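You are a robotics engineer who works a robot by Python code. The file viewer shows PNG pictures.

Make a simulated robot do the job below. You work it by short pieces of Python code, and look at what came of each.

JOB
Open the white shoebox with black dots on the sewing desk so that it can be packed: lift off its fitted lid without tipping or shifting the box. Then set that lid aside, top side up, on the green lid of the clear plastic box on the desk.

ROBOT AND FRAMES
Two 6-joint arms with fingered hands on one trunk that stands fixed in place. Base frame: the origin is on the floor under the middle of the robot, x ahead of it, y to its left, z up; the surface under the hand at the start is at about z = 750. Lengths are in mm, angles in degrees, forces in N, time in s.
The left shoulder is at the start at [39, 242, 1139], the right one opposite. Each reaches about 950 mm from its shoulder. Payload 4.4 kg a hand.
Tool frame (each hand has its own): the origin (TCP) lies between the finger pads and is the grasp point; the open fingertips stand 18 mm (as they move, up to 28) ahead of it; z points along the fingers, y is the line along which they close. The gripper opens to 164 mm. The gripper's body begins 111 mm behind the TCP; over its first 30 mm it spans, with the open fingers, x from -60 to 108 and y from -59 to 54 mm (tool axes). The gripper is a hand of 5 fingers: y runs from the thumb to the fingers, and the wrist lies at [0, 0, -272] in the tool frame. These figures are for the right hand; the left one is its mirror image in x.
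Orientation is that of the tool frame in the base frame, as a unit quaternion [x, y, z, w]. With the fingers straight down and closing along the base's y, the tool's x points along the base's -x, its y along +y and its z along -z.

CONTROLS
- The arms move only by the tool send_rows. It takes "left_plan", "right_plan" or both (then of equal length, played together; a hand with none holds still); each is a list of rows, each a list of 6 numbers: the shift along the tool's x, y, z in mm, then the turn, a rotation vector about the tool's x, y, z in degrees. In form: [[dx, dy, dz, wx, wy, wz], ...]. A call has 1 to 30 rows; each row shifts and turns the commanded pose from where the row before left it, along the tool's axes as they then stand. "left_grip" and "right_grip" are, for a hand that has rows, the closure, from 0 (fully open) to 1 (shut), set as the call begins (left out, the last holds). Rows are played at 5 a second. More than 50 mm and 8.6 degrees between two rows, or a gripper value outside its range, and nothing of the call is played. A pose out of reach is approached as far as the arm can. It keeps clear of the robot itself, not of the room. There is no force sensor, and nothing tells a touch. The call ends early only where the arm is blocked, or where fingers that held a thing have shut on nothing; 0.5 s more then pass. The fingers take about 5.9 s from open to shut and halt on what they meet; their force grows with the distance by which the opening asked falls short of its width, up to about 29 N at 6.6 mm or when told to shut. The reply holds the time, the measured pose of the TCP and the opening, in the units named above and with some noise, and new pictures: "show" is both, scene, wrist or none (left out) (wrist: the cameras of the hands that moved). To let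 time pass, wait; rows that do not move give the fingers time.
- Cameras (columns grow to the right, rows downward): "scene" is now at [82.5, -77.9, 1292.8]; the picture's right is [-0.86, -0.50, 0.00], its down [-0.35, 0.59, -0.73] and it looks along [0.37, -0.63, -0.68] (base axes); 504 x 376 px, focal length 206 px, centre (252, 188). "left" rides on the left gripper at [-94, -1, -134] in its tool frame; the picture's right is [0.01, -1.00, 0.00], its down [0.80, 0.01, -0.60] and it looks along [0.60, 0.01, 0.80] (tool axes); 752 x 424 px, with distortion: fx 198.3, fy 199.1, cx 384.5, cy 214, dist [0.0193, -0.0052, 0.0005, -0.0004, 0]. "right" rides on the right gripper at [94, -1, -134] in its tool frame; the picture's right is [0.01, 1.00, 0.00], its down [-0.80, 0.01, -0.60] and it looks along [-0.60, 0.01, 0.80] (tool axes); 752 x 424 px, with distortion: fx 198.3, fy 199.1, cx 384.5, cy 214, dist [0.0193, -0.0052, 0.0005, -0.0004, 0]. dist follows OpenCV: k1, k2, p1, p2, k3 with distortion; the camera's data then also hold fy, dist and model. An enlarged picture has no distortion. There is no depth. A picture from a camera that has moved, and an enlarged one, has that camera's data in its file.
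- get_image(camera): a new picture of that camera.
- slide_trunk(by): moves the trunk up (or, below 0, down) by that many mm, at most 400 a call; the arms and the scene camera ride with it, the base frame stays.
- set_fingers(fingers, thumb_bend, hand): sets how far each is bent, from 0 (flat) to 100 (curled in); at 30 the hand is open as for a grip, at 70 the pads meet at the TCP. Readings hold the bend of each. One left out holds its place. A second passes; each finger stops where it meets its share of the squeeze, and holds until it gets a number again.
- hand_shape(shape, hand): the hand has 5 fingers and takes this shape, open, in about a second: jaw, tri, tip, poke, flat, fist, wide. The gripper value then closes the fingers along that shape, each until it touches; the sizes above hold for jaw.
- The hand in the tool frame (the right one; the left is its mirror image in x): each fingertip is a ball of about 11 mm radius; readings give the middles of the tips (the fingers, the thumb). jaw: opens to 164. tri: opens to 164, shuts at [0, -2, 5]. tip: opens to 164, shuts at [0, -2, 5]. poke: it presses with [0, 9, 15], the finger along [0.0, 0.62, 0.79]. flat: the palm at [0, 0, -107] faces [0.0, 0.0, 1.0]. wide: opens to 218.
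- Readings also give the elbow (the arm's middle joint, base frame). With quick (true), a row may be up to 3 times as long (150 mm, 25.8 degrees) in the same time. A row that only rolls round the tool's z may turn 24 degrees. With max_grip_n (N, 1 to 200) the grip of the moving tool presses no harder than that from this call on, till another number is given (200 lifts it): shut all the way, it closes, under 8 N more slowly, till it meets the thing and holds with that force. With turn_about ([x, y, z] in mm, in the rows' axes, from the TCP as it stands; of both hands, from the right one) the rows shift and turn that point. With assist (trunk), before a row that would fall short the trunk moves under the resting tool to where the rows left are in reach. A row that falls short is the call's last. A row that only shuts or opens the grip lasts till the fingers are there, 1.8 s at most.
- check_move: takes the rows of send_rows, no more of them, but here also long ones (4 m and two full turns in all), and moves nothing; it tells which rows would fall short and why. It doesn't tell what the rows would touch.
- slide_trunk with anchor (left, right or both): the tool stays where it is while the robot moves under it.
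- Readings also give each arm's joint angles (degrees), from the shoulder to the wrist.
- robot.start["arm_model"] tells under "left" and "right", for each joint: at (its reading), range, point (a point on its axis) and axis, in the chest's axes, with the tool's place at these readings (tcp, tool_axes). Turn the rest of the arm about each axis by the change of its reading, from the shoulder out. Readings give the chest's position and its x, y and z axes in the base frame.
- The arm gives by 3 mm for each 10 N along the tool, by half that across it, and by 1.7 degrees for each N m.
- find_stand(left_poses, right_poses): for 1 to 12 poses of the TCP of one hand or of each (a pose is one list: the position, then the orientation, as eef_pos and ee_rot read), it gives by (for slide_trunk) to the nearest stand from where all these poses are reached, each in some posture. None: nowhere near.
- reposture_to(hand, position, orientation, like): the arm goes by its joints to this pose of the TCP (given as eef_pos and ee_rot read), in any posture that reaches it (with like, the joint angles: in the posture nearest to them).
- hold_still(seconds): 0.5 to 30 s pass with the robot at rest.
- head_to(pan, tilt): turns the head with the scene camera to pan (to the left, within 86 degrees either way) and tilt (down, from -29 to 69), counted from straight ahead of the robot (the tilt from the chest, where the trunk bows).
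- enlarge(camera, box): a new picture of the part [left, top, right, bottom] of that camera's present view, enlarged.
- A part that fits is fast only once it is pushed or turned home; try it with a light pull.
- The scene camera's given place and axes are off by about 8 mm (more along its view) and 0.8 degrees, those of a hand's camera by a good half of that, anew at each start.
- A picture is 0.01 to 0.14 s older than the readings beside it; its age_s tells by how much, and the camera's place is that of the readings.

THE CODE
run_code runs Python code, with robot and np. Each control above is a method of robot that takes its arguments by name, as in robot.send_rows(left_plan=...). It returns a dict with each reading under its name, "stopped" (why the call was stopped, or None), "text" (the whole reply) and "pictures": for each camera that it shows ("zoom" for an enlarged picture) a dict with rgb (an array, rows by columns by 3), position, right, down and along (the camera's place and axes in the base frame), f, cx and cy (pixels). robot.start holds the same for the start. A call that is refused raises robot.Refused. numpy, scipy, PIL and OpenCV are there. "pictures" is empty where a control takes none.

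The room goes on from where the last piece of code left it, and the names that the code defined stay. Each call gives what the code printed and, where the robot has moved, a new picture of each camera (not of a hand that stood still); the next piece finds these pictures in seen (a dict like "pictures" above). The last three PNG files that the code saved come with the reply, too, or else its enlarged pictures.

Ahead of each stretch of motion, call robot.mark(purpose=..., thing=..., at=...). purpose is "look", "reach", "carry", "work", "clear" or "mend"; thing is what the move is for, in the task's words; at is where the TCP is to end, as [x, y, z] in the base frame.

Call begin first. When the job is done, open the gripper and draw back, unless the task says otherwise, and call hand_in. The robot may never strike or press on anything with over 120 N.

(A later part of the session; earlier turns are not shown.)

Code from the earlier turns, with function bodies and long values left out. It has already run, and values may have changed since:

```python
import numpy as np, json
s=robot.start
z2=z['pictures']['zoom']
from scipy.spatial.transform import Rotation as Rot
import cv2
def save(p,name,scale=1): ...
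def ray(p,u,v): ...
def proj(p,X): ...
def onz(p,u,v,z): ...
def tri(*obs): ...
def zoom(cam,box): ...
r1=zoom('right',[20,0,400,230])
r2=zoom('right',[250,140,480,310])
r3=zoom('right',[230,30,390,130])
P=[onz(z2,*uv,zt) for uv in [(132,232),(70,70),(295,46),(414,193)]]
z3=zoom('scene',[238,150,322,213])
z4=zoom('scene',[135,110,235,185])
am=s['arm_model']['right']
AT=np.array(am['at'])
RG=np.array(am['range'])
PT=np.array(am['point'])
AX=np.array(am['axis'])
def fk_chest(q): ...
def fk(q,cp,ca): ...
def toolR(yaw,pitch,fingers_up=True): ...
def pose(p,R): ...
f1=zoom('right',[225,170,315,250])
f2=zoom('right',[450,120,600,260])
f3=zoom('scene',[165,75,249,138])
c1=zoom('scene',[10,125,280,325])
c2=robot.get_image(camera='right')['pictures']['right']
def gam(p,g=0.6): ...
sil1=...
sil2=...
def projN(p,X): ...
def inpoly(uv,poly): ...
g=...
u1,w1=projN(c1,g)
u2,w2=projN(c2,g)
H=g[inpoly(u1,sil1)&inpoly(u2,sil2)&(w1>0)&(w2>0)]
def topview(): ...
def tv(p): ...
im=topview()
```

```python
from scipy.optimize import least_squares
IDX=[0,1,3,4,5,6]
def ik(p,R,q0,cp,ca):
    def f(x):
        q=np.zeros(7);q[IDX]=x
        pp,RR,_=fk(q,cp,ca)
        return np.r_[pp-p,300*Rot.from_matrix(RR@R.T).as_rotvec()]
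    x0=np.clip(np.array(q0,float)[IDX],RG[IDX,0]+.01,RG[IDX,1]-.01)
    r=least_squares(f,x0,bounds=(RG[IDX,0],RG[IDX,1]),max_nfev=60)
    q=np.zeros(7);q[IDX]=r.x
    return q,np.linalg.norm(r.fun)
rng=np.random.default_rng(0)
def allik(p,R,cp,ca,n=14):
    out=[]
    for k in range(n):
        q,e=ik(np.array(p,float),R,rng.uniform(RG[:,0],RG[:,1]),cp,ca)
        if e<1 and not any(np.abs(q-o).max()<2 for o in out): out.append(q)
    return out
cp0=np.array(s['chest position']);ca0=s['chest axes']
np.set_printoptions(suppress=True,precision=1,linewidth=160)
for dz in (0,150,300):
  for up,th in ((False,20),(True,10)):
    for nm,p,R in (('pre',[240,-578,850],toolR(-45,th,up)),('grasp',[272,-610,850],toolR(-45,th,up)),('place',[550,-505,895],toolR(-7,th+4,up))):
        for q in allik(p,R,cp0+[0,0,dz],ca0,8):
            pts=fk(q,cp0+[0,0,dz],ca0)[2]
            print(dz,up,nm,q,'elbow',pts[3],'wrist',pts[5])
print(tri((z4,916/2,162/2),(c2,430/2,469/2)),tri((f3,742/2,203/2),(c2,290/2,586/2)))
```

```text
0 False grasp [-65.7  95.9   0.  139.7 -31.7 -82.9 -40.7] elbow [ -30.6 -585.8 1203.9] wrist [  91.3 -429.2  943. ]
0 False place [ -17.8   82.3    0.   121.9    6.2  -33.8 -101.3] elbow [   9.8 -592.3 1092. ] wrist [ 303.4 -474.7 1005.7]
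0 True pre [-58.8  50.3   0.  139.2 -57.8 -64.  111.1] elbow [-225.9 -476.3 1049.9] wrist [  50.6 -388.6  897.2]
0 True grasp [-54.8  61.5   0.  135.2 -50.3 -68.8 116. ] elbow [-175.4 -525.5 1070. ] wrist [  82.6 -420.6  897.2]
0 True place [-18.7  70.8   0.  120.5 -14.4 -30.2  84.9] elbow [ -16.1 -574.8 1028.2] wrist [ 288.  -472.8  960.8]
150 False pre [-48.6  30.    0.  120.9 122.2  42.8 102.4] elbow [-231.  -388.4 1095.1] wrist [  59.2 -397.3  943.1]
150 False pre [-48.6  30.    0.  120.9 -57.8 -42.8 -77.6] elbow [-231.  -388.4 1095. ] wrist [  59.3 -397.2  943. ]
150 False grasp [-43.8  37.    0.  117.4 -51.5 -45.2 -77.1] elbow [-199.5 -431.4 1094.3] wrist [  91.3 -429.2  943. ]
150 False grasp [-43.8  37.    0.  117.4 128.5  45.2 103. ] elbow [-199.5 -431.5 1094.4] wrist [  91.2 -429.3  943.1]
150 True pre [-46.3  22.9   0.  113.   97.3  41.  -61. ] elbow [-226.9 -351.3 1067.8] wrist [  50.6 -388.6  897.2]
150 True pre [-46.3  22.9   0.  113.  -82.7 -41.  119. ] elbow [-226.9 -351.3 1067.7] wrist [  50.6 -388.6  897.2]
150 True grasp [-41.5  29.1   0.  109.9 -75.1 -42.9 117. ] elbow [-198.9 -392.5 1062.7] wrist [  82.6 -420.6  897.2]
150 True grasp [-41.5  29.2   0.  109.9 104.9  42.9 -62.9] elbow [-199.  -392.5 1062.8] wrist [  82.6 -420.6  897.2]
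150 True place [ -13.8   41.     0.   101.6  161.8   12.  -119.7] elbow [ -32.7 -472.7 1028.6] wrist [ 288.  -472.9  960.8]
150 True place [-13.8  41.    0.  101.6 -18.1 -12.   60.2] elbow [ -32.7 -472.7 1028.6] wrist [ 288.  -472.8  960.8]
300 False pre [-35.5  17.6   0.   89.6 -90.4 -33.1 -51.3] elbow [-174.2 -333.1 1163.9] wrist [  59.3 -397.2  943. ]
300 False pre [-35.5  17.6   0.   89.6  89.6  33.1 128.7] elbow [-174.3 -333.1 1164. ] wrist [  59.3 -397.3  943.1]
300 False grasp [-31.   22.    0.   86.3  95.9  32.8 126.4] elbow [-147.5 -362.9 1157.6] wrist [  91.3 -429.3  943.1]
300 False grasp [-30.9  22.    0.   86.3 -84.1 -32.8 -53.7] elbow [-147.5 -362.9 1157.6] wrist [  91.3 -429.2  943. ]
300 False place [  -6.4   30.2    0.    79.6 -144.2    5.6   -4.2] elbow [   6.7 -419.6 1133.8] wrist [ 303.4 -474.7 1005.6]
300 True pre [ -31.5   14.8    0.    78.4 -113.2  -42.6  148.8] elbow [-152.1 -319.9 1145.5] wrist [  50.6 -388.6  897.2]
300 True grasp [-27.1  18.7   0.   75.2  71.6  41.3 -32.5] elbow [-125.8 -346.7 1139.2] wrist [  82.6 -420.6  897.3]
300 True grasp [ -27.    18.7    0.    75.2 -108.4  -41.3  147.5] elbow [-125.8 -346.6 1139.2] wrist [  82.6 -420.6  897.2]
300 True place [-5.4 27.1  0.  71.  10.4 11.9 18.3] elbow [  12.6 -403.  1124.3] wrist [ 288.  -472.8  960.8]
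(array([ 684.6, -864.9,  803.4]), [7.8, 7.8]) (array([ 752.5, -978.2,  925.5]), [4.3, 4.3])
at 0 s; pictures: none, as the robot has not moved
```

```python
keys=[([235,-573,890],-45,20),([272,-610,850],-45,20),([272,-610,915],-45,20),([400,-570,930],-28,20),([550,-505,920],-7,21),([550,-505,895],-7,24),([510,-500,900],-7,24),([480,-520,1000],-10,24)]
def dense(keys,n=5):
    out=[]
    for a,b in zip(keys[:-1],keys[1:]):
        for t in np.linspace(0,1,n,endpoint=False):
            out.append((np.array(a[0])*(1-t)+np.array(b[0])*t,a[1]*(1-t)+b[1]*t,a[2]*(1-t)+b[2]*t))
    return out+[(np.array(keys[-1][0],float),)+tuple(keys[-1][1:])]
for dz,q0 in ((100,[-48,30,0,120,-58,-43,-77]),(140,[-48,30,0,120,-58,-43,-77]),(250,[-48,30,0,120,-58,-43,-77]),(250,[-35,17,0,90,90,33,128]),(345,[-35,17,0,90,90,33,128])):
    q=np.array(q0,float);print(dz)
    for i,(p,yw,th) in enumerate(dense(keys)):
        q,e=ik(p,toolR(yw,th,False),q,cp0+[0,0,dz],ca0)
        if i%5==0: print('  ',p,q,round(e,1),fk(q,cp0+[0,0,dz],ca0)[2][3])
lp=s['pictures']['left']
print([onz(lp,*uv,0) for uv in [(400,0),(325,108),(362,140),(335,295)]])
```

```text
100
   [ 235. -573.  890.] [-56.8  47.1   0.  136.6 -47.6 -57.9 -75.5] 0.0 [-229.  -464.5 1131.4]
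   [ 272. -610.  850.] [-47.9  46.9   0.  125.8 -44.7 -53.3 -75.8] 0.0 [-196.8 -474.4 1092.7]
   [ 272. -610.  915.] [-55.4  69.    0.  135.4 -37.4 -68.1 -63.1] 0.0 [-147.7 -548.3 1198.2]
   [ 400. -570.  930.] [-41.1  73.7   0.  130.5 -29.3 -53.2 -72.9] 0.0 [ -87.5 -571.1 1178.7]
   [ 550. -505.  920.] [ -15.    58.4    0.   114.7    3.6  -28.4 -123.2] 0.0 [ -20.  -542.  1058.6]
   [ 550. -505.  895.] [ -13.7   55.4    0.   112.6    9.9  -29.4 -131.8] 0.0 [ -17.2 -532.1 1042.4]
   [ 510. -500.  900.] [ -21.5   60.6    0.   118.5   -0.   -28.7 -117.7] 0.0 [ -47.9 -547.1 1078.2]
   [ 480. -520. 1000.] [-42.9 110.5   0.  128.6 -28.5 -48.3 -44.9] 18.9 [  63.3 -578.9 1341.7]
140
   [ 235. -573.  890.] [-53.3  37.1   0.  130.1 -52.  -49.7 -78.8] 0.0 [-239.4 -420.2 1125.8]
   [ 272. -610.  850.] [-44.6  38.7   0.  119.1 -50.  -46.7 -77.3] 0.0 [-200.2 -439.  1092.6]
   [ 272. -610.  915.] [-50.3  53.6   0.  129.7 -41.8 -58.2 -72.9] 0.0 [-187.2 -500.7 1165.4]
   [ 400. -570.  930.] [-36.8  58.8   0.  125.4 -31.5 -45.3 -84.6] 0.0 [-119.8 -532.5 1141.9]
   [ 550. -505.  920.] [ -14.    50.6    0.   109.9    4.1  -24.6 -131.6] 0.0 [ -24.6 -514.2 1060.1]
   [ 550. -505.  895.] [ -12.8   48.3    0.   107.6   10.3  -25.6 -139.7] 0.0 [ -20.2 -505.  1048.1]
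   [ 510. -500.  900.] [ -20.    51.7    0.   113.5    2.   -25.  -128.4] 0.0 [ -54.9 -516.6 1073.3]
   [ 480. -520. 1000.] [-36.6  92.6   0.  126.4 -23.6 -37.9 -65.3] 0.0 [  -4.7 -593.8 1300.9]
250
   [ 235. -573.  890.] [-44.6  22.4   0.  109.9 -70.1 -36.2 -70.4] 0.0 [-219.  -350.7 1159.1]
   [ 272. -610.  850.] [-35.7  25.4   0.   97.9 -70.9 -34.9 -65.3] 0.0 [-172.  -378.1 1131.4]
   [ 272. -610.  915.] [-41.1  32.    0.  111.  -57.2 -40.8 -74.9] 0.0 [-193.6 -408.4 1168.8]
   [ 400. -570.  930.] [-29.9  36.5   0.  107.9 -45.4 -28.4 -90.1] 0.0 [-129.8 -442.6 1145.2]
   [ 550. -505.  920.] [ -10.6   35.7    0.    92.9    8.1  -11.2 -150.7] 0.0 [ -16.8 -447.9 1105.4]
   [ 550. -505.  895.] [  -9.2   34.5    0.    89.9   16.8  -12.4 -160.6] 0.0 [  -8.9 -441.7 1099.7]
   [ 510. -500.  900.] [ -15.6   35.6    0.    96.     8.6  -11.9 -151.2] 0.0 [ -47.8 -445.7 1110.9]
   [ 480. -520. 1000.] [ -24.9   53.2    0.   114.1   -8.7  -24.1 -115.8] 0.0 [ -77.5 -520.  1198.8]
250
   [ 235. -573.  890.] [-44.6  22.4   0.  109.9 109.9  36.2 109.7] 0.0 [-219.1 -350.7 1159.2]
   [ 272. -610.  850.] [-35.7  25.4   0.   97.9 109.1  34.9 114.7] 0.0 [-172.1 -378.1 1131.5]
   [ 272. -610.  915.] [-41.1  32.    0.  111.  122.8  40.8 105.1] 0.0 [-193.6 -408.5 1168.9]
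   [ 400. -570.  930.] [-29.9  36.6   0.  107.9 134.5  28.4  89.9] 0.0 [-129.8 -442.6 1145.2]
   [ 550. -505.  920.] [-11.1  33.2   0.   91.4 164.    7.9  50.6] 19.6 [ -21.2 -435.1 1097.3]
   [ 550. -505.  895.] [ -9.8  30.8   0.   87.9 164.    7.6  48.1] 28.2 [ -14.2 -422.6 1088.2]
   [ 510. -500.  900.] [-16.2  32.8   0.   94.5 164.    8.2  50.3] 21.7 [ -53.5 -431.2 1102.4]
   [ 480. -520. 1000.] [-26.2  52.5   0.  113.6 164.   21.9  70.3] 11.9 [ -85.1 -516.7 1198.4]
345
   [ 235. -573.  890.] [-35.7  16.7   0.   88.8  87.1  33.1 130.5] 0.0 [-175.3 -327.5 1207.9]
   [ 272. -610.  850.] [-25.9  19.7   0.   74.3  82.8  32.9 139.2] 0.0 [-118.7 -353.6 1183.2]
   [ 272. -610.  915.] [-32.9  23.3   0.   91.1 101.4  33.4 121.3] 0.0 [-158.2 -368.3 1211.8]
   [ 400. -570.  930.] [-23.3  26.8   0.   88.8 103.1  19.4 113.9] 0.0 [-100.3 -395.8 1193.6]
   [ 550. -505.  920.] [ -4.8  27.9   0.   72.5 157.5  -3.8  51.7] 0.0 [  16.3 -407.1 1171.2]
   [ 550. -505.  895.] [ -3.   27.1   0.   68.5 134.8  -4.3  73.4] 0.0 [  28.1 -402.9 1168.5]
   [ 510. -500.  900.] [ -9.5  27.4   0.   75.7 139.2  -3.1  69.6] 0.0 [ -13.9 -404.2 1172.8]
   [ 480. -520. 1000.] [-19.3  39.4   0.   91.7  50.2  -1.2 172. ] 31.9 [ -66.6 -463.  1225.7]
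[array([567.6, 277.1,   0. ]), array([225. , 615.4,   0. ]), array([ 78.3, 453.7,   0. ]), array([-1344.5,   818.2,     0. ])]
at 0 s; pictures: none, as the robot has not moved
```

```python
dz=160
qs=np.array(s['right_joint angles'])
ppre=np.array([228,-566,900.]);Rpre=toolR(-45,20,False)
qg,e=ik(ppre,Rpre,[-48,30,0,120,-58,-43,-77],cp0+[0,0,dz],ca0);print(qg,e)
HP=np.array([[x,y,z] for x in(-55,55) for y,z in((105,18),(100,-50),(59,-111),(59,-173),(-59,-111),(-59,-173))]+[[0,-111,18],[0,-105,-50],[115,0,-134]])
from scipy.spatial import cKDTree
g=np.stack(np.meshgrid(np.arange(200,700,8.),np.arange(-500,0,8.),np.arange(780,1200,8.),indexing='ij'),-1).reshape(-1,3)
u1,w1=projN(c1,g);u2,w2=projN(c2,g)
chair=cKDTree(g[inpoly(u1,sil1)&inpoly(u2,sil2)&(w1>0)&(w2>0)])
U=np.array([.7071,-.7071,0]);V=np.array([-.7071,-.7071,0])
def boxd(X,c=np.array([376,-713,805]),h=np.array([147,131,62])):
    d=X-c;l=np.abs(np.stack([d@U,d@V,d[:,2]],-1))-h
    return np.linalg.norm(np.maximum(l,0),axis=1).min()
p0=fk(qs,cp0+[0,0,dz],ca0)[0]
for t in np.linspace(0,1,16):
    p,R,pts=fk(qs*(1-t)+qg*t,cp0+[0,0,dz],ca0);X=HP@R.T+p
    dl=np.linalg.norm(np.cross(p-p0,(ppre-p0)/np.linalg.norm(ppre-p0)))
    print(round(t,2),p,'off',round(dl),'minz',round(X[:,2].min()),'chair',round(chair.query(X)[0].min()),'box',round(boxd(X)),pts[3])
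```

```text
[-53.6  33.1   0.  129.  -54.7 -47.  -79.4] 1.507120958284788e-13
0.0 [ 409.2 -431.1 1218.1] off 0 minz 1200 chair 106 box 333 [  92.4 -461.8 1571.7]
0.07 [ 425.2 -422.9 1170.1] off 42 minz 1139 chair 74 box 277 [  96.4 -495.6 1539.2]
0.13 [ 437.8 -412.1 1127.1] off 81 minz 1089 chair 48 box 239 [  95.  -525.4 1503.2]
0.2 [ 447.6 -400.7 1089.9] off 114 minz 1051 chair 25 box 221 [  88.2 -550.6 1464.6]
0.27 [ 455.2 -390.6 1058.4] off 142 minz 1025 chair 4 box 218 [  76.  -570.6 1424.5]
0.33 [ 460.7 -383.6 1032.5] off 164 minz 992 chair 6 box 194 [  58.4 -584.9 1384. ]
0.4 [ 464.  -381.3 1011.3] off 180 minz 955 chair 3 box 150 [  36.  -593.3 1344.2]
0.47 [ 464.4 -384.8  993.9] off 189 minz 922 chair 3 box 116 [   9.3 -595.4 1305.9]
0.53 [ 461.  -394.7  979.1] off 190 minz 893 chair 4 box 90 [ -21.  -591.1 1270.2]
0.6 [ 452.5 -411.   966.1] off 184 minz 868 chair 4 box 72 [ -53.9 -580.5 1237.7]
0.67 [ 437.6 -433.1  953.8] off 172 minz 846 chair 4 box 63 [ -88.4 -563.6 1209.1]
0.73 [ 414.8 -459.7  941.9] off 152 minz 828 chair 2 box 66 [-123.5 -540.8 1185. ]
0.8 [ 382.9 -488.8  930.1] off 125 minz 813 chair 4 box 40 [-158.  -512.3 1165.6]
0.87 [ 341.1 -518.   918.7] off 91 minz 801 chair 21 box 30 [-190.9 -478.7 1151.1]
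0.93 [ 289.3 -544.7  908.4] off 50 minz 795 chair 49 box 46 [-221.  -440.6 1141.3]
1.0 [ 228. -566.  900.] off 0 minz 795 chair 102 box 81 [-247.3 -398.6 1136.2]
at 0 s; pictures: none, as the robot has not moved
```

```python
robot.mark(purpose='look',thing='room over the left arm before the trunk rises',at=s['right_eef_pos'])
r=robot.head_to(pan=55,tilt=0)
save(r['pictures']['scene'],'a.png',2)
```

```text
at 2 s; pictures: scene, a.png
```

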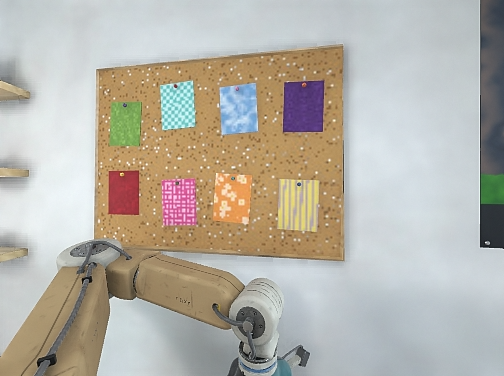

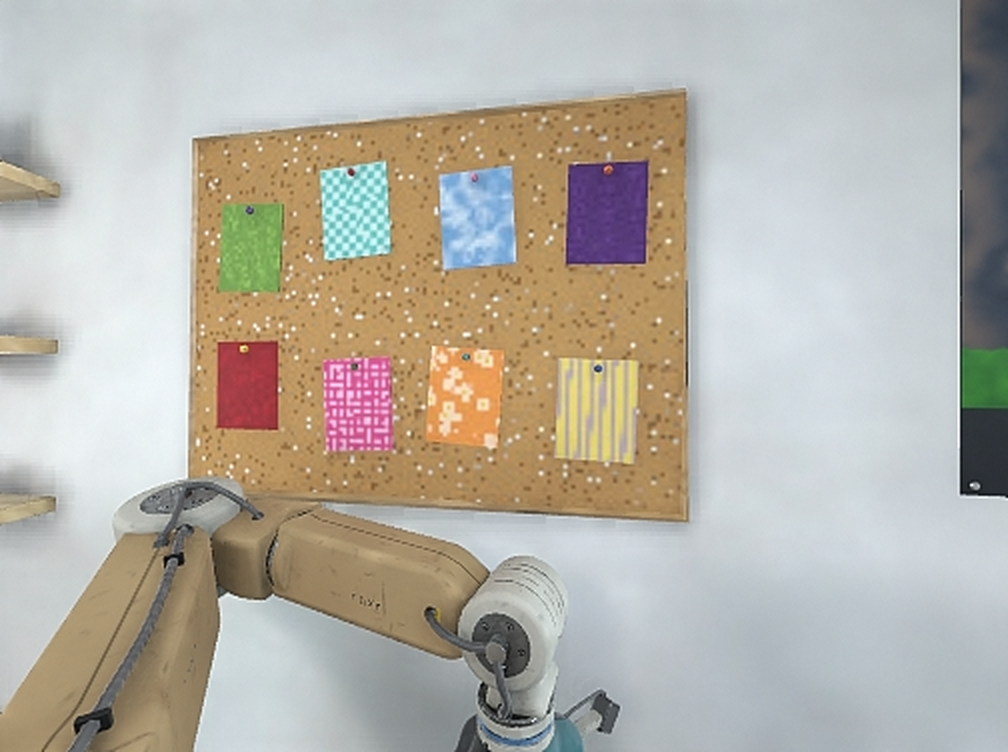

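```python
robot.mark(purpose='reach',thing='lid of the dotted shoebox',at=[413,-431,1215])
r=robot.slide_trunk(by=160);print(r['stopped'])
r=robot.head_to(pan=-52,tilt=42)
print(r['text'])
S1=r['pictures']['scene'];st1=r
W1=robot.get_image(camera='right')['pictures']['right']
save(S1,'a.png',2)
```

```text
None
clock: 7.2
left_eef_pos: [293.3, 338.3, 1071.9]
left_ee_rot: [0.0, 1.0, 0.0, -0.001]
left_gripper_width: 164.1
left_shape: jaw
left_bend: [30.0, 30.0]
left_fingertips: [[-43.0, 93.1, 6.5], [-13.5, 93.2, 6.3], [14.5, 93.4, 5.4], [42.9, 93.4, 5.8], [-0.5, -97.3, 2.6]]
left_joint angles: [14.6, 83.0, 0.0, 141.8, -83.4, 103.2, -32.3]
left_elbow: [94.7, 590.6, 1268.4]
right_eef_pos: [412.8, -432.4, 1217.6]
right_ee_rot: [-0.001, 1.0, 0.001, 0.005]
right_gripper_width: 164.0
right_shape: jaw
right_bend: [30.0, 30.0]
right_fingertips: [[43.0, 92.4, 6.8], [13.9, 93.0, 6.8], [-13.6, 93.1, 6.9], [-42.7, 93.2, 7.0], [-0.9, -96.5, 3.4]]
right_joint angles: [-9.4, 145.8, 0.0, 103.5, -36.0, 68.5, 95.2]
right_elbow: [88.4, -442.1, 1584.4]
trunk travel left (down, up): [-552.0, 190.0]
chest position: [8.4, -0.7, 1298.0]
chest axes: [[0.9999, 0.0, -0.0136], [0.0, 1.0, -0.0002], [0.0136, 0.0002, 0.9999]]
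head pan, tilt: [-52.1, 42.1]
at 7 s; pictures: scene, right, left, a.png
```

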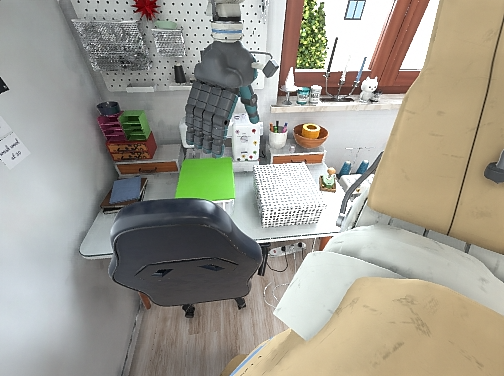

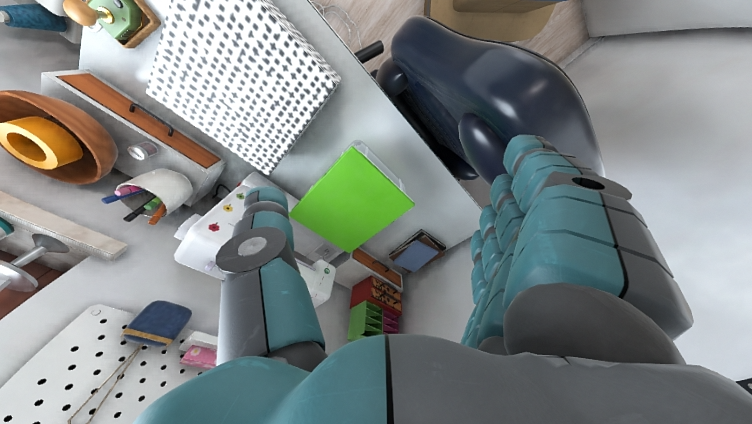

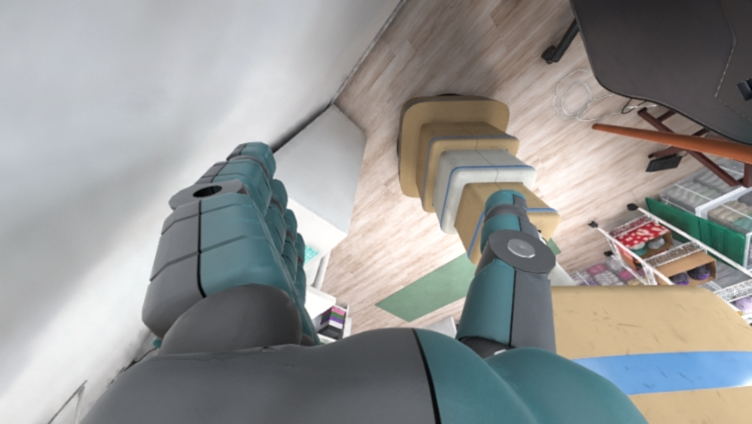

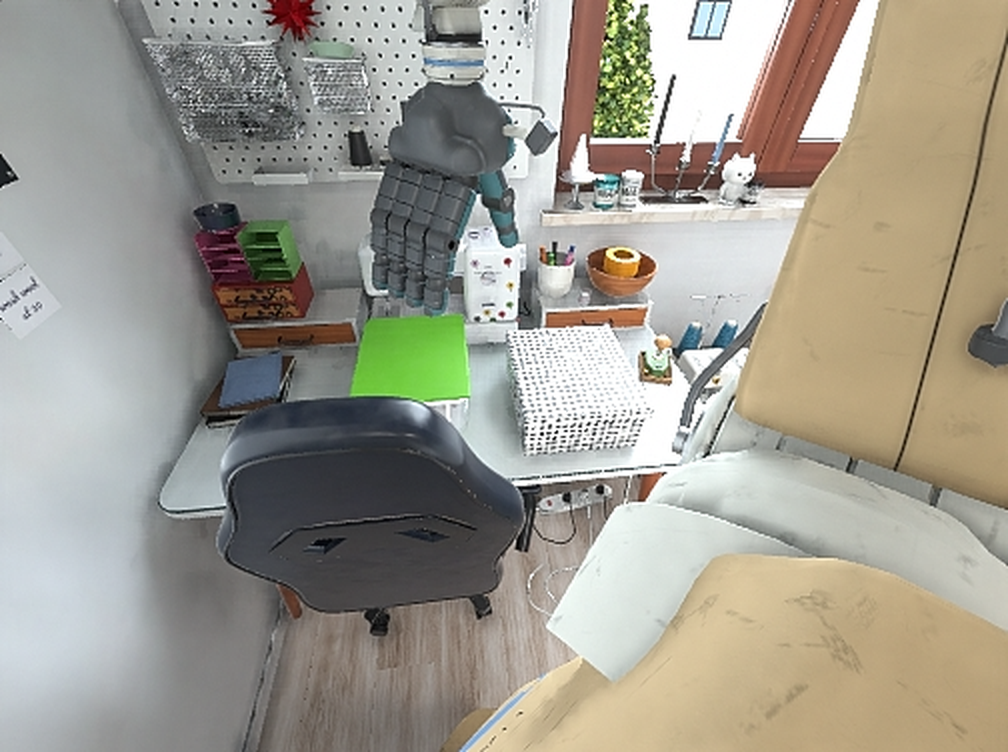

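```python
S1b=zoom('scene',[240,157,336,229]);S1g=zoom('scene',[163,148,251,214]);S1c=zoom('scene',[100,190,270,317])
save(S1b,'a.png',2);save(S1g,'b.png',2);save(gam(S1c),'c.png',2)
```

```text
at 7 s; pictures: a.png, b.png, c.png
```

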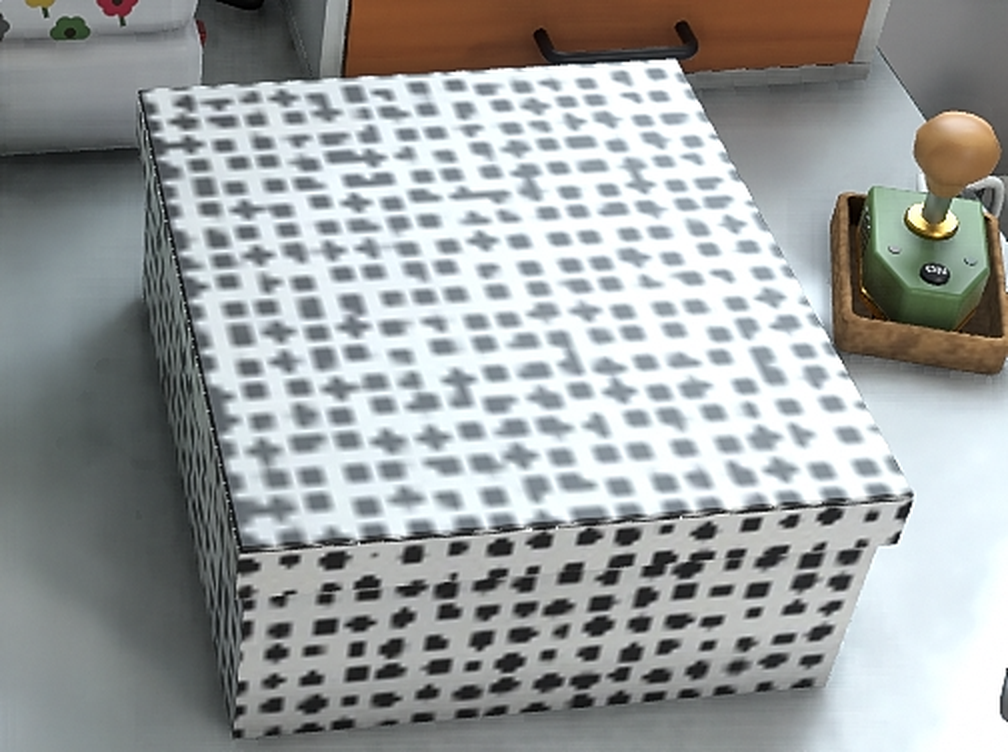

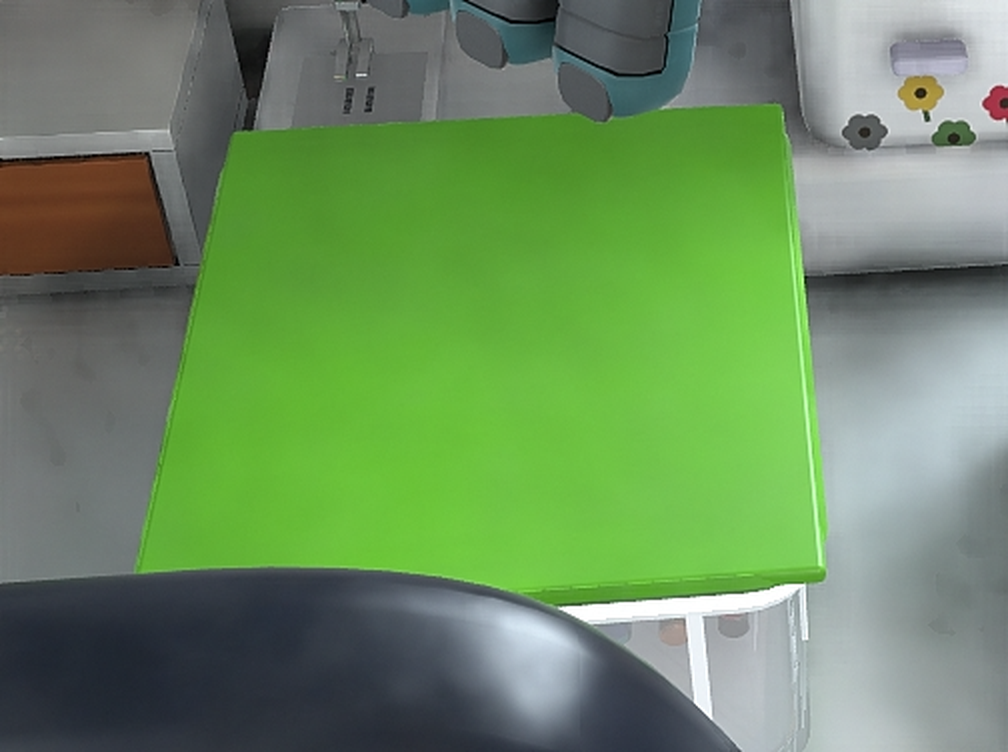

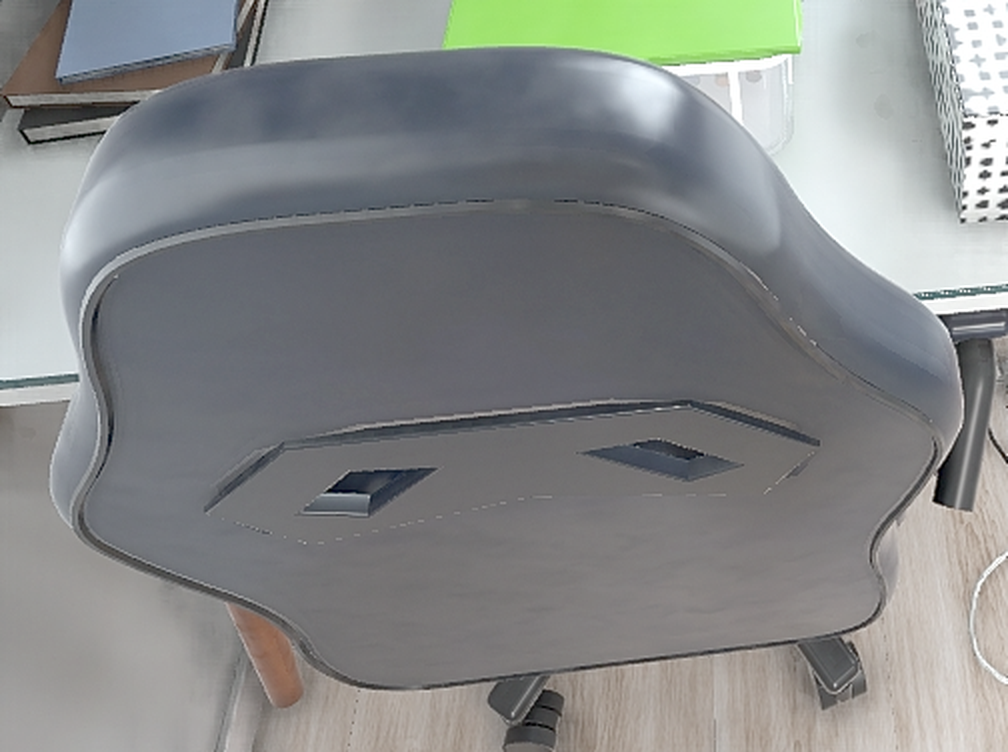

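```python
W1b=zoom('right',[130,0,360,190]);W1g=zoom('right',[270,130,430,265]);W1c=zoom('right',[370,0,640,200])
save(W1b,'a.png',1.5);save(W1g,'b.png',1.5);save(gam(W1c),'c.png',1.5)
```

```text
at 7 s; pictures: a.png, b.png, c.png
```

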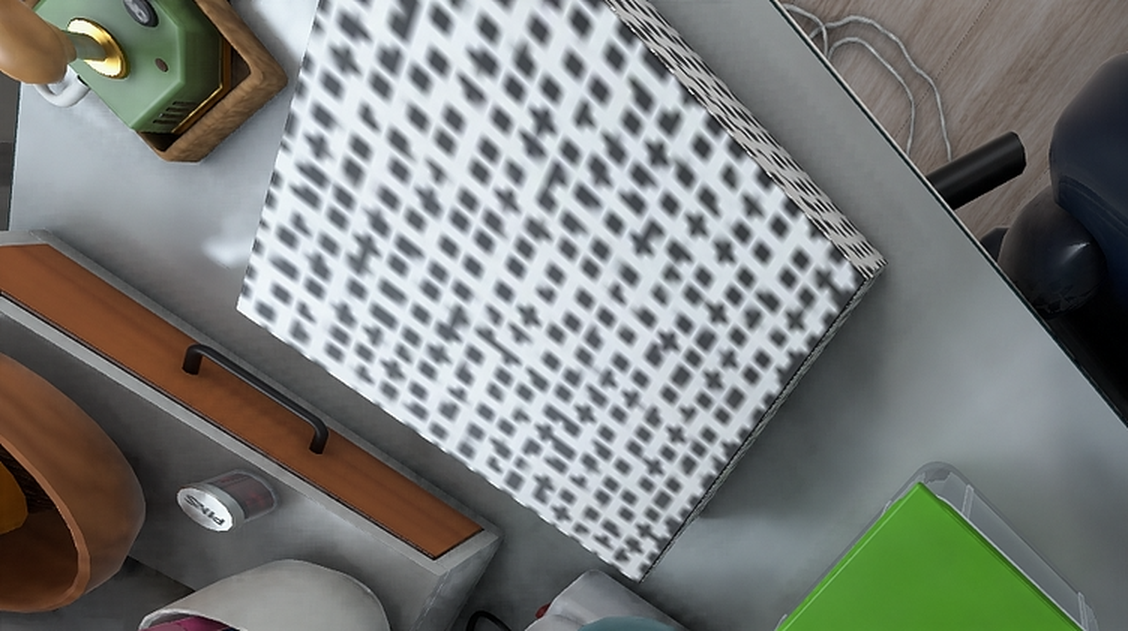

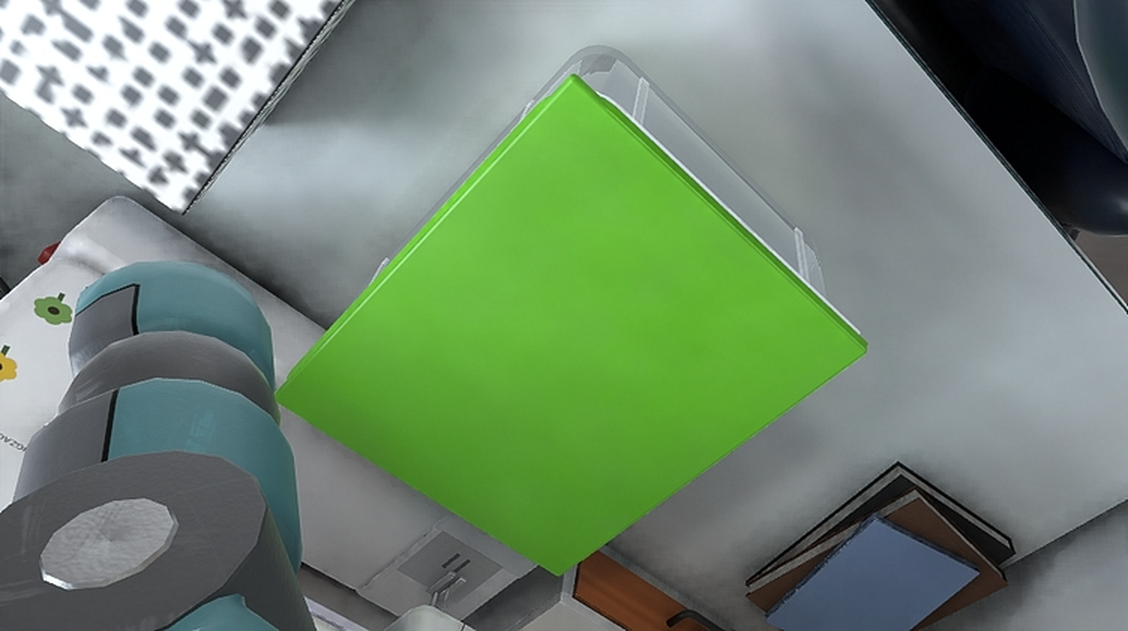

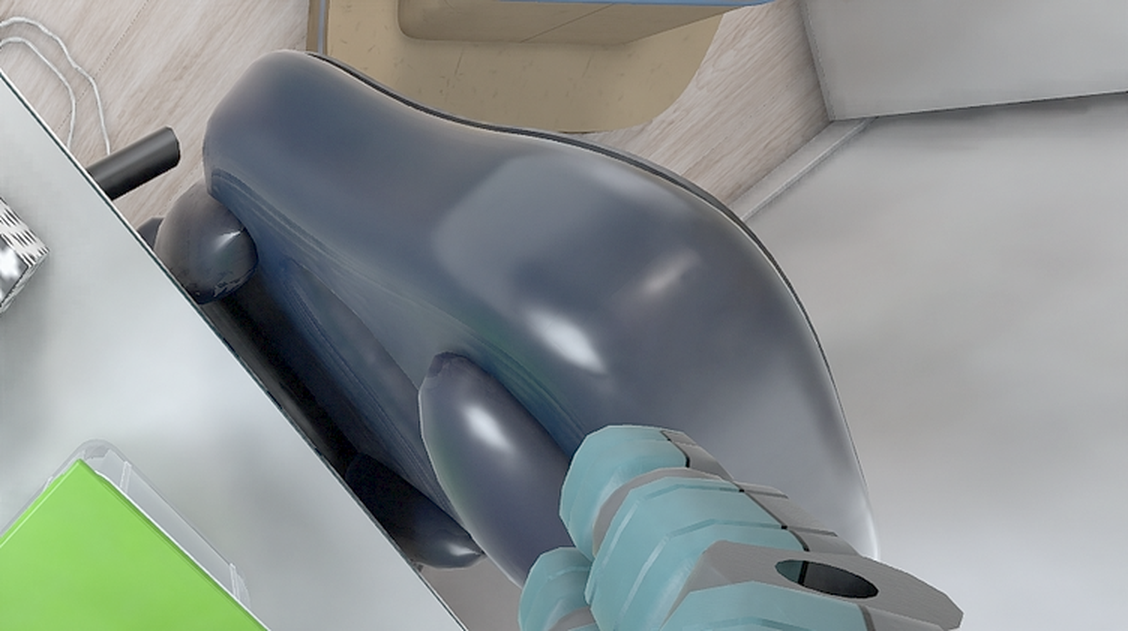

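```python
def corr(p,e):
    Rc=np.column_stack([p['right'],p['down'],p['along']])
    R2=Rc@Rot.from_rotvec(np.radians(e[3:6])).as_matrix()
    q=dict(p);q['position']=p['position']+Rc@e[:3];q['right'],q['down'],q['along']=R2.T
    return q
OBS=[]
def add(cam,view,p,sc,**kw):
    for k,uv in kw.items(): OBS.append((cam,view,p,k,uv[0]/sc,uv[1]/sc))
add(0,'s0',z2,1,A=(132,232),B=(70,70),C=(295,46),D=(414,193))
add(0,'s0',z3,2,A=(80,291),D=(934,161),As=(83,365),Ds=(917,235),Ab=(94,578),Db=(833,451))
add(0,'s0',z4,2,GA=(765,552),GB=(690,161),GC=(108,215))
add(1,'w0',r3,1.5,A=(585,420),Ab=(679,366));add(1,'w0',r1,1.5,B=(635,588),C=(133,313))
add(1,'w0',r2,1.5,GA=(471,144),GD=(783,399),GC=(478,590),B=(64,276))
add(0,'s1',S1b,2,A=(239,550),B=(138,90),C=(677,58),D=(913,494),Ds=(897,543),Ab=(235,738),Db=(826,685))
add(0,'s1',S1g,2,GA=(824,570),GB=(782,103),GC=(232,131))
add(1,'w1',W1b,1.5,A=(866,279),B=(640,582),C=(237,308),Ab=(887,264))
add(1,'w1',W1g,1.5,GA=(573,77),GB=(275,398),GC=(558,577),GD=(868,349),B=(184,214))
names=['cx','cy','yaw','L','W','zt','sk','o','z0','gx','gy','gyaw','gL','gW','gz']
x00=np.array([378,-713,-45,288,255,862,28,5,745,690,-525,-45,300,250,860.])
def model(x):
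    m=dict(zip(names,x));out={}
    def fr(a): a=np.radians(a);return np.array([np.cos(a),np.sin(a),0]),np.array([np.sin(a),-np.cos(a),0])
    u,v=fr(m['yaw'])
    for k,(a,b) in dict(A=(-1,-1),B=(1,-1),C=(1,1),D=(-1,1)).items():
        t=np.array([m['cx'],m['cy'],0])+a*u*m['L']/2+b*v*m['W']/2
        out[k]=t+[0,0,m['zt']];out[k+'s']=t+[0,0,m['zt']-m['sk']];out[k+'b']=t-(a*u+b*v)*m['o']+[0,0,m['z0']]
    u,v=fr(m['gyaw'])
    for k,(a,b) in dict(GA=(-1,1),GB=(1,1),GC=(1,-1),GD=(-1,-1)).items():
        out[k]=np.array([m['gx'],m['gy'],m['gz']])+a*u*m['gL']/2+b*v*m['gW']/2
    return out
def ba(verbose=True):
    views=sorted({o[1] for o in OBS});n=len(names)
    def res(x,show=False):
        M=model(x[:n]);E=x[n:n+12].reshape(2,6);VE=x[n+12:].reshape(-1,6);r=[]
        for cam,view,p,k,u,v in OBS:
            o,d=ray(corr(p,E[cam]+VE[views.index(view)]),u,v);w=M[k]-o;e=w-(w@d)*d
            sg=(1.5 if k[0]=='G' else 0.3)+np.linalg.norm(w)*0.4/p['f']
            r+=list(e/sg)
            if show and np.linalg.norm(e)>1.2: print('  ',view,k,e)
        r+=list(E[0]/[6,6,9,.6,.6,.6])+list(E[1]/[3,3,5,.35,.35,.35])+list((VE/[.4,.4,.4,.08,.08,.08]).ravel())
        return np.array(r)
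    so=least_squares(res,np.r_[x00,np.zeros(12+6*len(views))])
    sd=np.sqrt(np.diag(np.linalg.inv(so.jac.T@so.jac)))
    if verbose:
        res(so.x,True);print({k:(round(float(a),1),round(float(b),1)) for k,a,b in zip(names,so.x,sd)});print([round(float(a),2) for a in so.x[n:n+12]],so.cost)
    return dict(zip(names,so.x)),model(so.x[:n]),so.x[n:n+12].reshape(2,6)
m,M,E=ba()
print({k:v for k,v in M.items() if len(k)==1 or k[0]=='G'})
sil3=np.array([(60,260),(75,190),(110,125),(160,90),(250,67),(400,50),(520,45),(620,55),(690,85),(750,135),(790,190),(830,238),(890,280),(940,315),(962,370),(960,430),(900,520),(893,590),(870,625),(545,675),(370,688),(310,660),(230,605),(80,540),(50,480),(78,380)])/2
sil4=np.array([(203,145),(215,105),(260,60),(300,50),(400,97),(480,122),(580,140),(680,178),(750,230),(810,320),(850,430),(880,560),(800,631),(600,631),(520,590),(440,490),(420,430),(300,290),(240,230),(208,190)])/1.5
g=np.stack(np.meshgrid(np.arange(200,700,6.),np.arange(-500,0,6.),np.arange(780,1200,10.),indexing='ij'),-1).reshape(-1,3)
ok=np.ones(len(g),bool)
for p,e,sl in ((c1,0,sil1),(c2,1,sil2),(S1c,0,sil3),(W1c,1,sil4)):
    uv,w=projN(corr(p,E[e]),g);ok&=inpoly(uv,sl)&(w>0)
CH=g[ok];chair=cKDTree(CH)
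for zz in range(800,1160,40):
    h=CH[CH[:,2]==zz]
    if len(h): print(zz,'min y',h[h[:,1].argmin()],'min x',h[h[:,0].argmin()],'front',h[(h@U).argmax()])
print('flowers',tri((corr(z4,E[0]),828/2,155/2),(corr(S1g,E[0]),920/2,94/2)),tri((corr(z4,E[0]),916/2,162/2),(corr(c2,E[1]),430/2,469/2)))
print('feed dogs',tri((corr(S1g,E[0]),358/2,100/2),(corr(W1g,E[1]),456/1.5,565/1.5)))
```

```text
s0 A [-0.4  1.2 -1.5]
   s0 GB [1.1 0.5 0.8]
   w0 GC [-0.7 -2.2 -0.4]
   w1 GA [-1.2 -0.1 -0.4]
   w1 GB [-0.6 -1.2  0.2]
   w1 GC [-0.3  1.5 -0.8]
{'cx': (366.5, 4.0), 'cy': (-720.8, 3.8), 'yaw': (-45.1, 0.3), 'L': (288.4, 2.0), 'W': (259.1, 1.8), 'zt': (870.0, 4.7), 'sk': (27.3, 0.6), 'o': (4.4, 0.3), 'z0': (750.8, 5.2), 'gx': (667.0, 4.8), 'gy': (-526.2, 3.8), 'gyaw': (-45.1, 0.4), 'gL': (296.9, 2.8), 'gW': (238.5, 2.2), 'gz': (874.3, 5.0)}
[4.54, -2.03, -2.5, 0.32, 0.73, -0.53, 0.47, 0.13, 2.12, 0.01, 0.21, 0.2] 17.56682044952333
{'A': array([ 356.6, -527.2,  870. ]), 'B': array([ 560. , -731.5,  870. ]), 'C': array([ 376.4, -914.3,  870. ]), 'D': array([ 173., -710.,  870.]), 'GA': array([ 477.7, -505.1,  874.3]), 'GB': array([ 687.1, -715.6,  874.3]), 'GC': array([ 856.2, -547.3,  874.3]), 'GD': array([ 646.8, -336.9,  874.3])}
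800 min y [ 296. -416.  800.] min x [ 254. -380.  800.] front [ 332. -392.  800.]
840 min y [ 290. -410.  840.] min x [ 254. -374.  840.] front [ 320. -410.  840.]
880 min y [ 302. -392.  880.] min x [ 260. -374.  880.] front [ 338. -392.  880.]
920 min y [ 350. -374.  920.] min x [ 272. -356.  920.] front [ 482. -248.  920.]
960 min y [ 362. -362.  960.] min x [ 284. -338.  960.] front [ 464. -266.  960.]
1000 min y [ 368. -350. 1000.] min x [ 296. -320. 1000.] front [ 446. -284. 1000.]
1040 min y [ 386. -332. 1040.] min x [ 302. -308. 1040.] front [ 422. -308. 1040.]
1080 min y [ 338. -302. 1080.] min x [ 314. -290. 1080.] front [ 422. -284. 1080.]
1120 min y [ 332. -266. 1120.] min x [ 332. -266. 1120.] front [ 428. -224. 1120.]
flowers (array([ 660.4, -779.7,  857.4]), [0.4, 0.4]) (array([ 634.8, -812.5,  846.9]), [0.5, 0.5])
feed dogs (array([ 900.7, -644.4,  823.4]), [0.9, 0.9])
at 7 s; pictures: none, as the robot has not moved
```

```python
st=st1
cp=np.array(st['chest position']);ca=st['chest axes'];qs=np.array(st['right_joint angles'])
F=(M['A']+M['D'])/2
ppre=F-U*55;ppre[2]=866;Rpre=toolR(-45.1,20,False)
qg,e=ik(ppre,Rpre,qg,cp,ca);print(ppre,qg,e, fk(qs,cp,ca)[0])
def handpts(w):
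    a=w/2+23
    return np.array([[x,y,z] for x in(-57,0,57) for y,z in((a,18),(max(a,75),-50),(64,-111),(59,-173),(-59,-111),(-59,-173))]+[[0,-a-6,18],[0,-max(a,75),-50],[115,0,-134]])
def boxd(X,c=np.array([366.5,-720.8,810]),h=np.array([144,130,60])):
    d=X-c;l=np.abs(np.stack([d@U,d@V,d[:,2]],-1))-h
    return (np.linalg.norm(np.maximum(l,0),axis=1)+np.minimum(l.max(1),0)).min()
def path(x,n1=10,n2=8):
    qc=np.zeros(7);qm=np.zeros(7);qc[IDX]=x[:6];qm[IDX]=x[6:];qm[5]=14
    return [(1-t)**2*qs+2*t*(1-t)*qc+t*t*qm for t in np.linspace(0,1,n1,endpoint=False)]+[qm*(1-t)+qg*t for t in np.linspace(0,1,n2+1)]
def cost(x,show=False):
    Q=path(x);r=[];prev=None
    for i,q in enumerate(Q):
        p,R,pts=fk(q,cp,ca);X=handpts(max(66,164-i*11))@R.T+p
        dc=chair.query(X)[0].min();db=boxd(X)
        r+=[3*max(0,65-dc),3*max(0,(55 if i<len(Q)-2 else 20)-db)]+list(5*np.maximum(0,q-RG[:,1]+1))+list(5*np.maximum(0,RG[:,0]-q+1))
        if prev is not None: r+=list(p-prev[0])+list(130*Rot.from_matrix(R@prev[1].T).as_rotvec())+list(0.5*(q-prev[2]))
        prev=(p,R,q)
        if show: print(i,p,q,round(dc),round(db),pts[3])
    return np.array(r)
so=least_squares(cost,np.r_[(qs*.75+qg*.25)[IDX]-[15,0,0,0,0,0],(qs*.5+qg*.5)[IDX]-[20,0,0,0,0,0]],max_nfev=40,diff_step=1e-3)
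cost(so.x,True);xp=so.x
```

```text
[ 225.9 -579.7  866. ] [-51.9  30.7   0.  122.1 -56.9 -42.9 -78.5] 3.7377032423752246e-13 [ 408.4 -433.3 1219.7]
0 [ 408.4 -433.3 1219.7] [ -9.4 145.8   0.  103.5 -36.   68.5  95.2] 102 332 [  89.6 -444.4 1583.1]
1 [ 428.9 -423.4 1193.4] [-17.1 146.7   0.   99.4 -26.3  64.3  80.1] 92 299 [ 115.8 -442.6 1576.3]
2 [ 450.2 -418.4 1167. ] [-23.9 147.    0.   96.4 -17.4  59.8  65.7] 80 276 [ 137.7 -444.8 1565.4]
3 [ 469.4 -418.7 1140.5] [-29.9 146.6   0.   94.4  -9.4  55.   52.1] 72 260 [ 154.2 -450.7 1552.1]
4 [ 484.2 -424.2 1113.7] [-35.  145.5   0.   93.6  -2.2  49.9  39.3] 65 247 [ 164.8 -459.7 1537.5]
5 [ 493.  -433.9 1086.8] [-39.3 143.7   0.   93.7   4.1  44.6  27.2] 62 233 [ 169.4 -471.3 1522.6]
6 [ 494.6 -446.  1060. ] [-42.7 141.2   0.   95.    9.6  39.   15.8] 71 215 [ 168.1 -485.1 1508. ]
7 [ 488.5 -457.6 1033.4] [-45.3 138.    0.   97.3  14.2  33.2   5.2] 80 179 [ 160.9 -500.5 1493.8]
8 [ 475.  -465.4 1007.8] [-47.  134.1   0.  100.7  18.   27.1  -4.6] 83 146 [ 148.2 -517.  1479.8]
9 [ 455.4 -465.6  984. ] [-47.9 129.6   0.  105.2  21.   20.7 -13.7] 77 120 [ 130.2 -533.8 1465.3]
10 [ 431.9 -454.5  963.8] [-48.  124.3   0.  110.8  23.1  14.  -22. ] 53 112 [ 107.4 -550.3 1449.2]
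11 [ 405.4 -487.1  934.7] [-48.5 112.6   0.  112.2  13.1   6.9 -29.1] 57 61 [  54.4 -577.8 1408.4]
12 [ 380.8 -512.3  907.9] [-49.  100.9   0.  113.6   3.1  -0.2 -36.2] 66 38 [  -0.6 -591.3 1363.2]
13 [ 358.1 -531.5  885.1] [-49.5  89.2   0.  115.   -6.9  -7.3 -43.2] 63 29 [ -55.2 -590.3 1315.7]
14 [ 336.5 -546.5  867.9] [-50.   77.5   0.  116.4 -16.9 -14.4 -50.3] 57 22 [-107.  -574.8 1267.7]
15 [ 314.5 -558.6  857.3] [-50.4  65.8   0.  117.9 -26.9 -21.6 -57.3] 56 21 [-154.  -545.4 1221.2]
16 [ 289.9 -568.3  853.6] [-50.9  54.1   0.  119.3 -36.9 -28.7 -64.4] 65 24 [-194.  -503.5 1177.9]
17 [ 261.  -575.8  856.7] [-51.4  42.4   0.  120.7 -46.9 -35.8 -71.5] 80 34 [-225.3 -450.8 1139.6]
18 [ 225.9 -579.7  866. ] [-51.9  30.7   0.  122.1 -56.9 -42.9 -78.5] 100 51 [-246.5 -389.5 1107.7]
at 7 s; pictures: none, as the robot has not moved
```

```python
from math import comb
def handpts(w):
    a=w/2+23;prof=[(a,18),(max(a,50),-20),(max(a,75),-50),(max(a*.85,72),-80),(64,-111),(59,-140),(59,-173),(-59,-111),(-59,-173),(0,-140)]
    return np.array([[x,y,z] for x in(-60,-20,20,60) for y,z in prof]+[[0,-a-6,18],[0,-max(a,75),-50],[115,0,-134]])
NP=24
def path(x):
    C=[qs]
    for c in x.reshape(-1,6):
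        q=np.zeros(7);q[IDX]=c;C.append(q)
    C.append(qg);n=len(C)-1
    return [sum(comb(n,k)*t**k*(1-t)**(n-k)*C[k] for k in range(n+1)) for t in np.linspace(0,1,NP+1)]
def cost(x,show=False):
    Q=path(x);r=[];prev=None
    for i,q in enumerate(Q):
        p,R,pts=fk(q,cp,ca);X=handpts(max(66,164-i*5.5))@R.T+p
        dc=chair.query(X)[0].min();db=boxd(X)
        r+=[3*max(0,70-dc),3*max(0,min(70,20+14*(NP-i))-db)]+list(5*np.maximum(0,q-RG[:,1]+3))+list(5*np.maximum(0,RG[:,0]-q+3))
        if prev is not None: r+=list(p-prev[0])+list(100*Rot.from_matrix(R@prev[1].T).as_rotvec())+list(0.7*(q-prev[2]))
        if show: print(i,p,q,round(dc),round(db),pts[3],0 if prev is None else round(np.degrees(Rot.from_matrix(R@prev[1].T).magnitude()),1))
        prev=(p,R,q)
    return np.array(r)
x0=np.concatenate([(qs*(1-t)+qg*t)[IDX]+[-20,0,15,0,0,0] for t in (.25,.5,.75)])
so=least_squares(cost,x0,max_nfev=30,diff_step=1e-3)
cost(so.x,True);xp=so.x
print(np.degrees(Rot.from_matrix(Rpre@Rot.from_quat(st['right_ee_rot']).as_matrix().T).magnitude()))
```

```text
0 [ 408.4 -433.3 1219.7] [ -9.4 145.8   0.  103.5 -36.   68.5  95.2] 102 332 [  89.6 -444.4 1583.1] 0
1 [ 390.1 -440.3 1198.3] [-13.3 144.5   0.  102.1 -34.5  71.4  78.7] 96 305 [ 100.7 -452.5 1574. ] 15.0
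2 [ 376.  -446.8 1174.9] [-17.5 143.1   0.  100.8 -33.1  72.6  62.8] 78 274 [ 111.8 -461.  1563.5] 14.0
3 [ 364.8 -452.9 1148.3] [-22.  141.5   0.   99.8 -31.6  72.4  47.4] 70 242 [ 121.6 -470.8 1551. ] 13.0
4 [ 355.1 -458.3 1118.4] [-26.7 139.6   0.   99.1 -30.2  70.7  32.6] 71 210 [ 129.2 -482.1 1536.4] 12.1
5 [ 346.  -463.  1085.2] [-31.4 137.2   0.   98.8 -28.8  67.7  18.3] 77 180 [ 133.4 -495.1 1519.9] 11.3
6 [ 336.3 -466.6 1049.8] [-36.1 134.3   0.   99.  -27.4  63.5   4.6] 85 153 [ 133.1 -509.7 1501.7] 10.5
7 [ 325.8 -469.2 1013.3] [-40.5 130.8   0.   99.7 -26.   58.2  -8.5] 91 129 [ 127.4 -525.4 1482.1] 9.7
8 [ 314.4 -470.9  977.3] [-44.8 126.7   0.  100.9 -24.6  51.9 -20.9] 87 108 [ 115.6 -541.5 1461.6] 8.9
9 [ 302.2 -471.8  943.2] [-48.7 122.    0.  102.7 -23.3  44.7 -32.7] 78 91 [  97.4 -557.  1440.7] 8.3
10 [ 289.8 -472.4  912.4] [-52.2 116.6   0.  105.  -22.1  36.8 -43.7] 68 78 [  72.8 -570.9 1419.8] 7.8
11 [ 277.4 -473.   886. ] [-55.3 110.6   0.  107.7 -21.   28.4 -54. ] 69 69 [  42.3 -581.7 1398.9] 7.5
12 [ 265.4 -474.2  864.9] [-58.  104.1   0.  110.8 -20.1  19.7 -63.4] 66 64 [   6.7 -588.4 1378.1] 7.4
13 [ 254.2 -476.2  849.4] [-60.1  97.1   0.  114.2 -19.5  10.7 -71.9] 63 64 [ -32.6 -589.8 1357.1] 7.4
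14 [ 243.9 -479.   839.5] [-61.7  89.7   0.  117.8 -19.2   1.7 -79.3] 67 67 [ -73.8 -585.1 1335.7] 7.5
15 [ 234.8 -482.6  835. ] [-62.8  82.    0.  121.4 -19.3  -7.2 -85.8] 73 70 [-114.9 -574.  1313.4] 7.6
16 [ 227.1 -487.1  835.4] [-63.3  74.1   0.  124.9 -19.9 -15.7 -91. ] 72 72 [-153.8 -556.7 1290. ] 7.8
17 [ 220.8 -492.8  839.6] [-63.3  66.3   0.  128.1 -21.1 -23.6 -95. ] 70 72 [-188.4 -534.1 1265.4] 7.8
18 [ 215.8 -499.9  846.6] [-62.8  58.7   0.  130.8 -23.  -30.6 -97.7] 70 71 [-217.1 -507.7 1239.7] 7.9
19 [ 212.3 -508.8  855.1] [-61.9  51.6   0.  132.7 -25.8 -36.7 -98.9] 72 69 [-238.7 -479.4 1213.6] 7.9
20 [ 210.  -519.9  863.5] [-60.5  45.    0.  133.7 -29.5 -41.5 -98.5] 77 67 [-252.8 -451.3 1187.8] 7.7
21 [ 209.4 -533.   870.5] [-58.8  39.4   0.  133.4 -34.4 -44.8 -96.4] 83 67 [-259.6 -425.9 1163.3] 7.4
22 [ 211.2 -547.9  874.7] [-56.7  34.9   0.  131.6 -40.4 -46.3 -92.4] 89 66 [-260.  -405.6 1141.1] 6.7
23 [ 216.5 -563.8  874.2] [-54.4  31.9   0.  128.  -47.9 -45.8 -86.5] 93 62 [-255.3 -392.8 1122.2] 5.6
24 [ 225.9 -579.7  866. ] [-51.9  30.7   0.  122.1 -56.9 -42.9 -78.5] 97 51 [-246.5 -389.5 1107.7] 4.4
81.43436673742565
at 7 s; pictures: none, as the robot has not moved
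```

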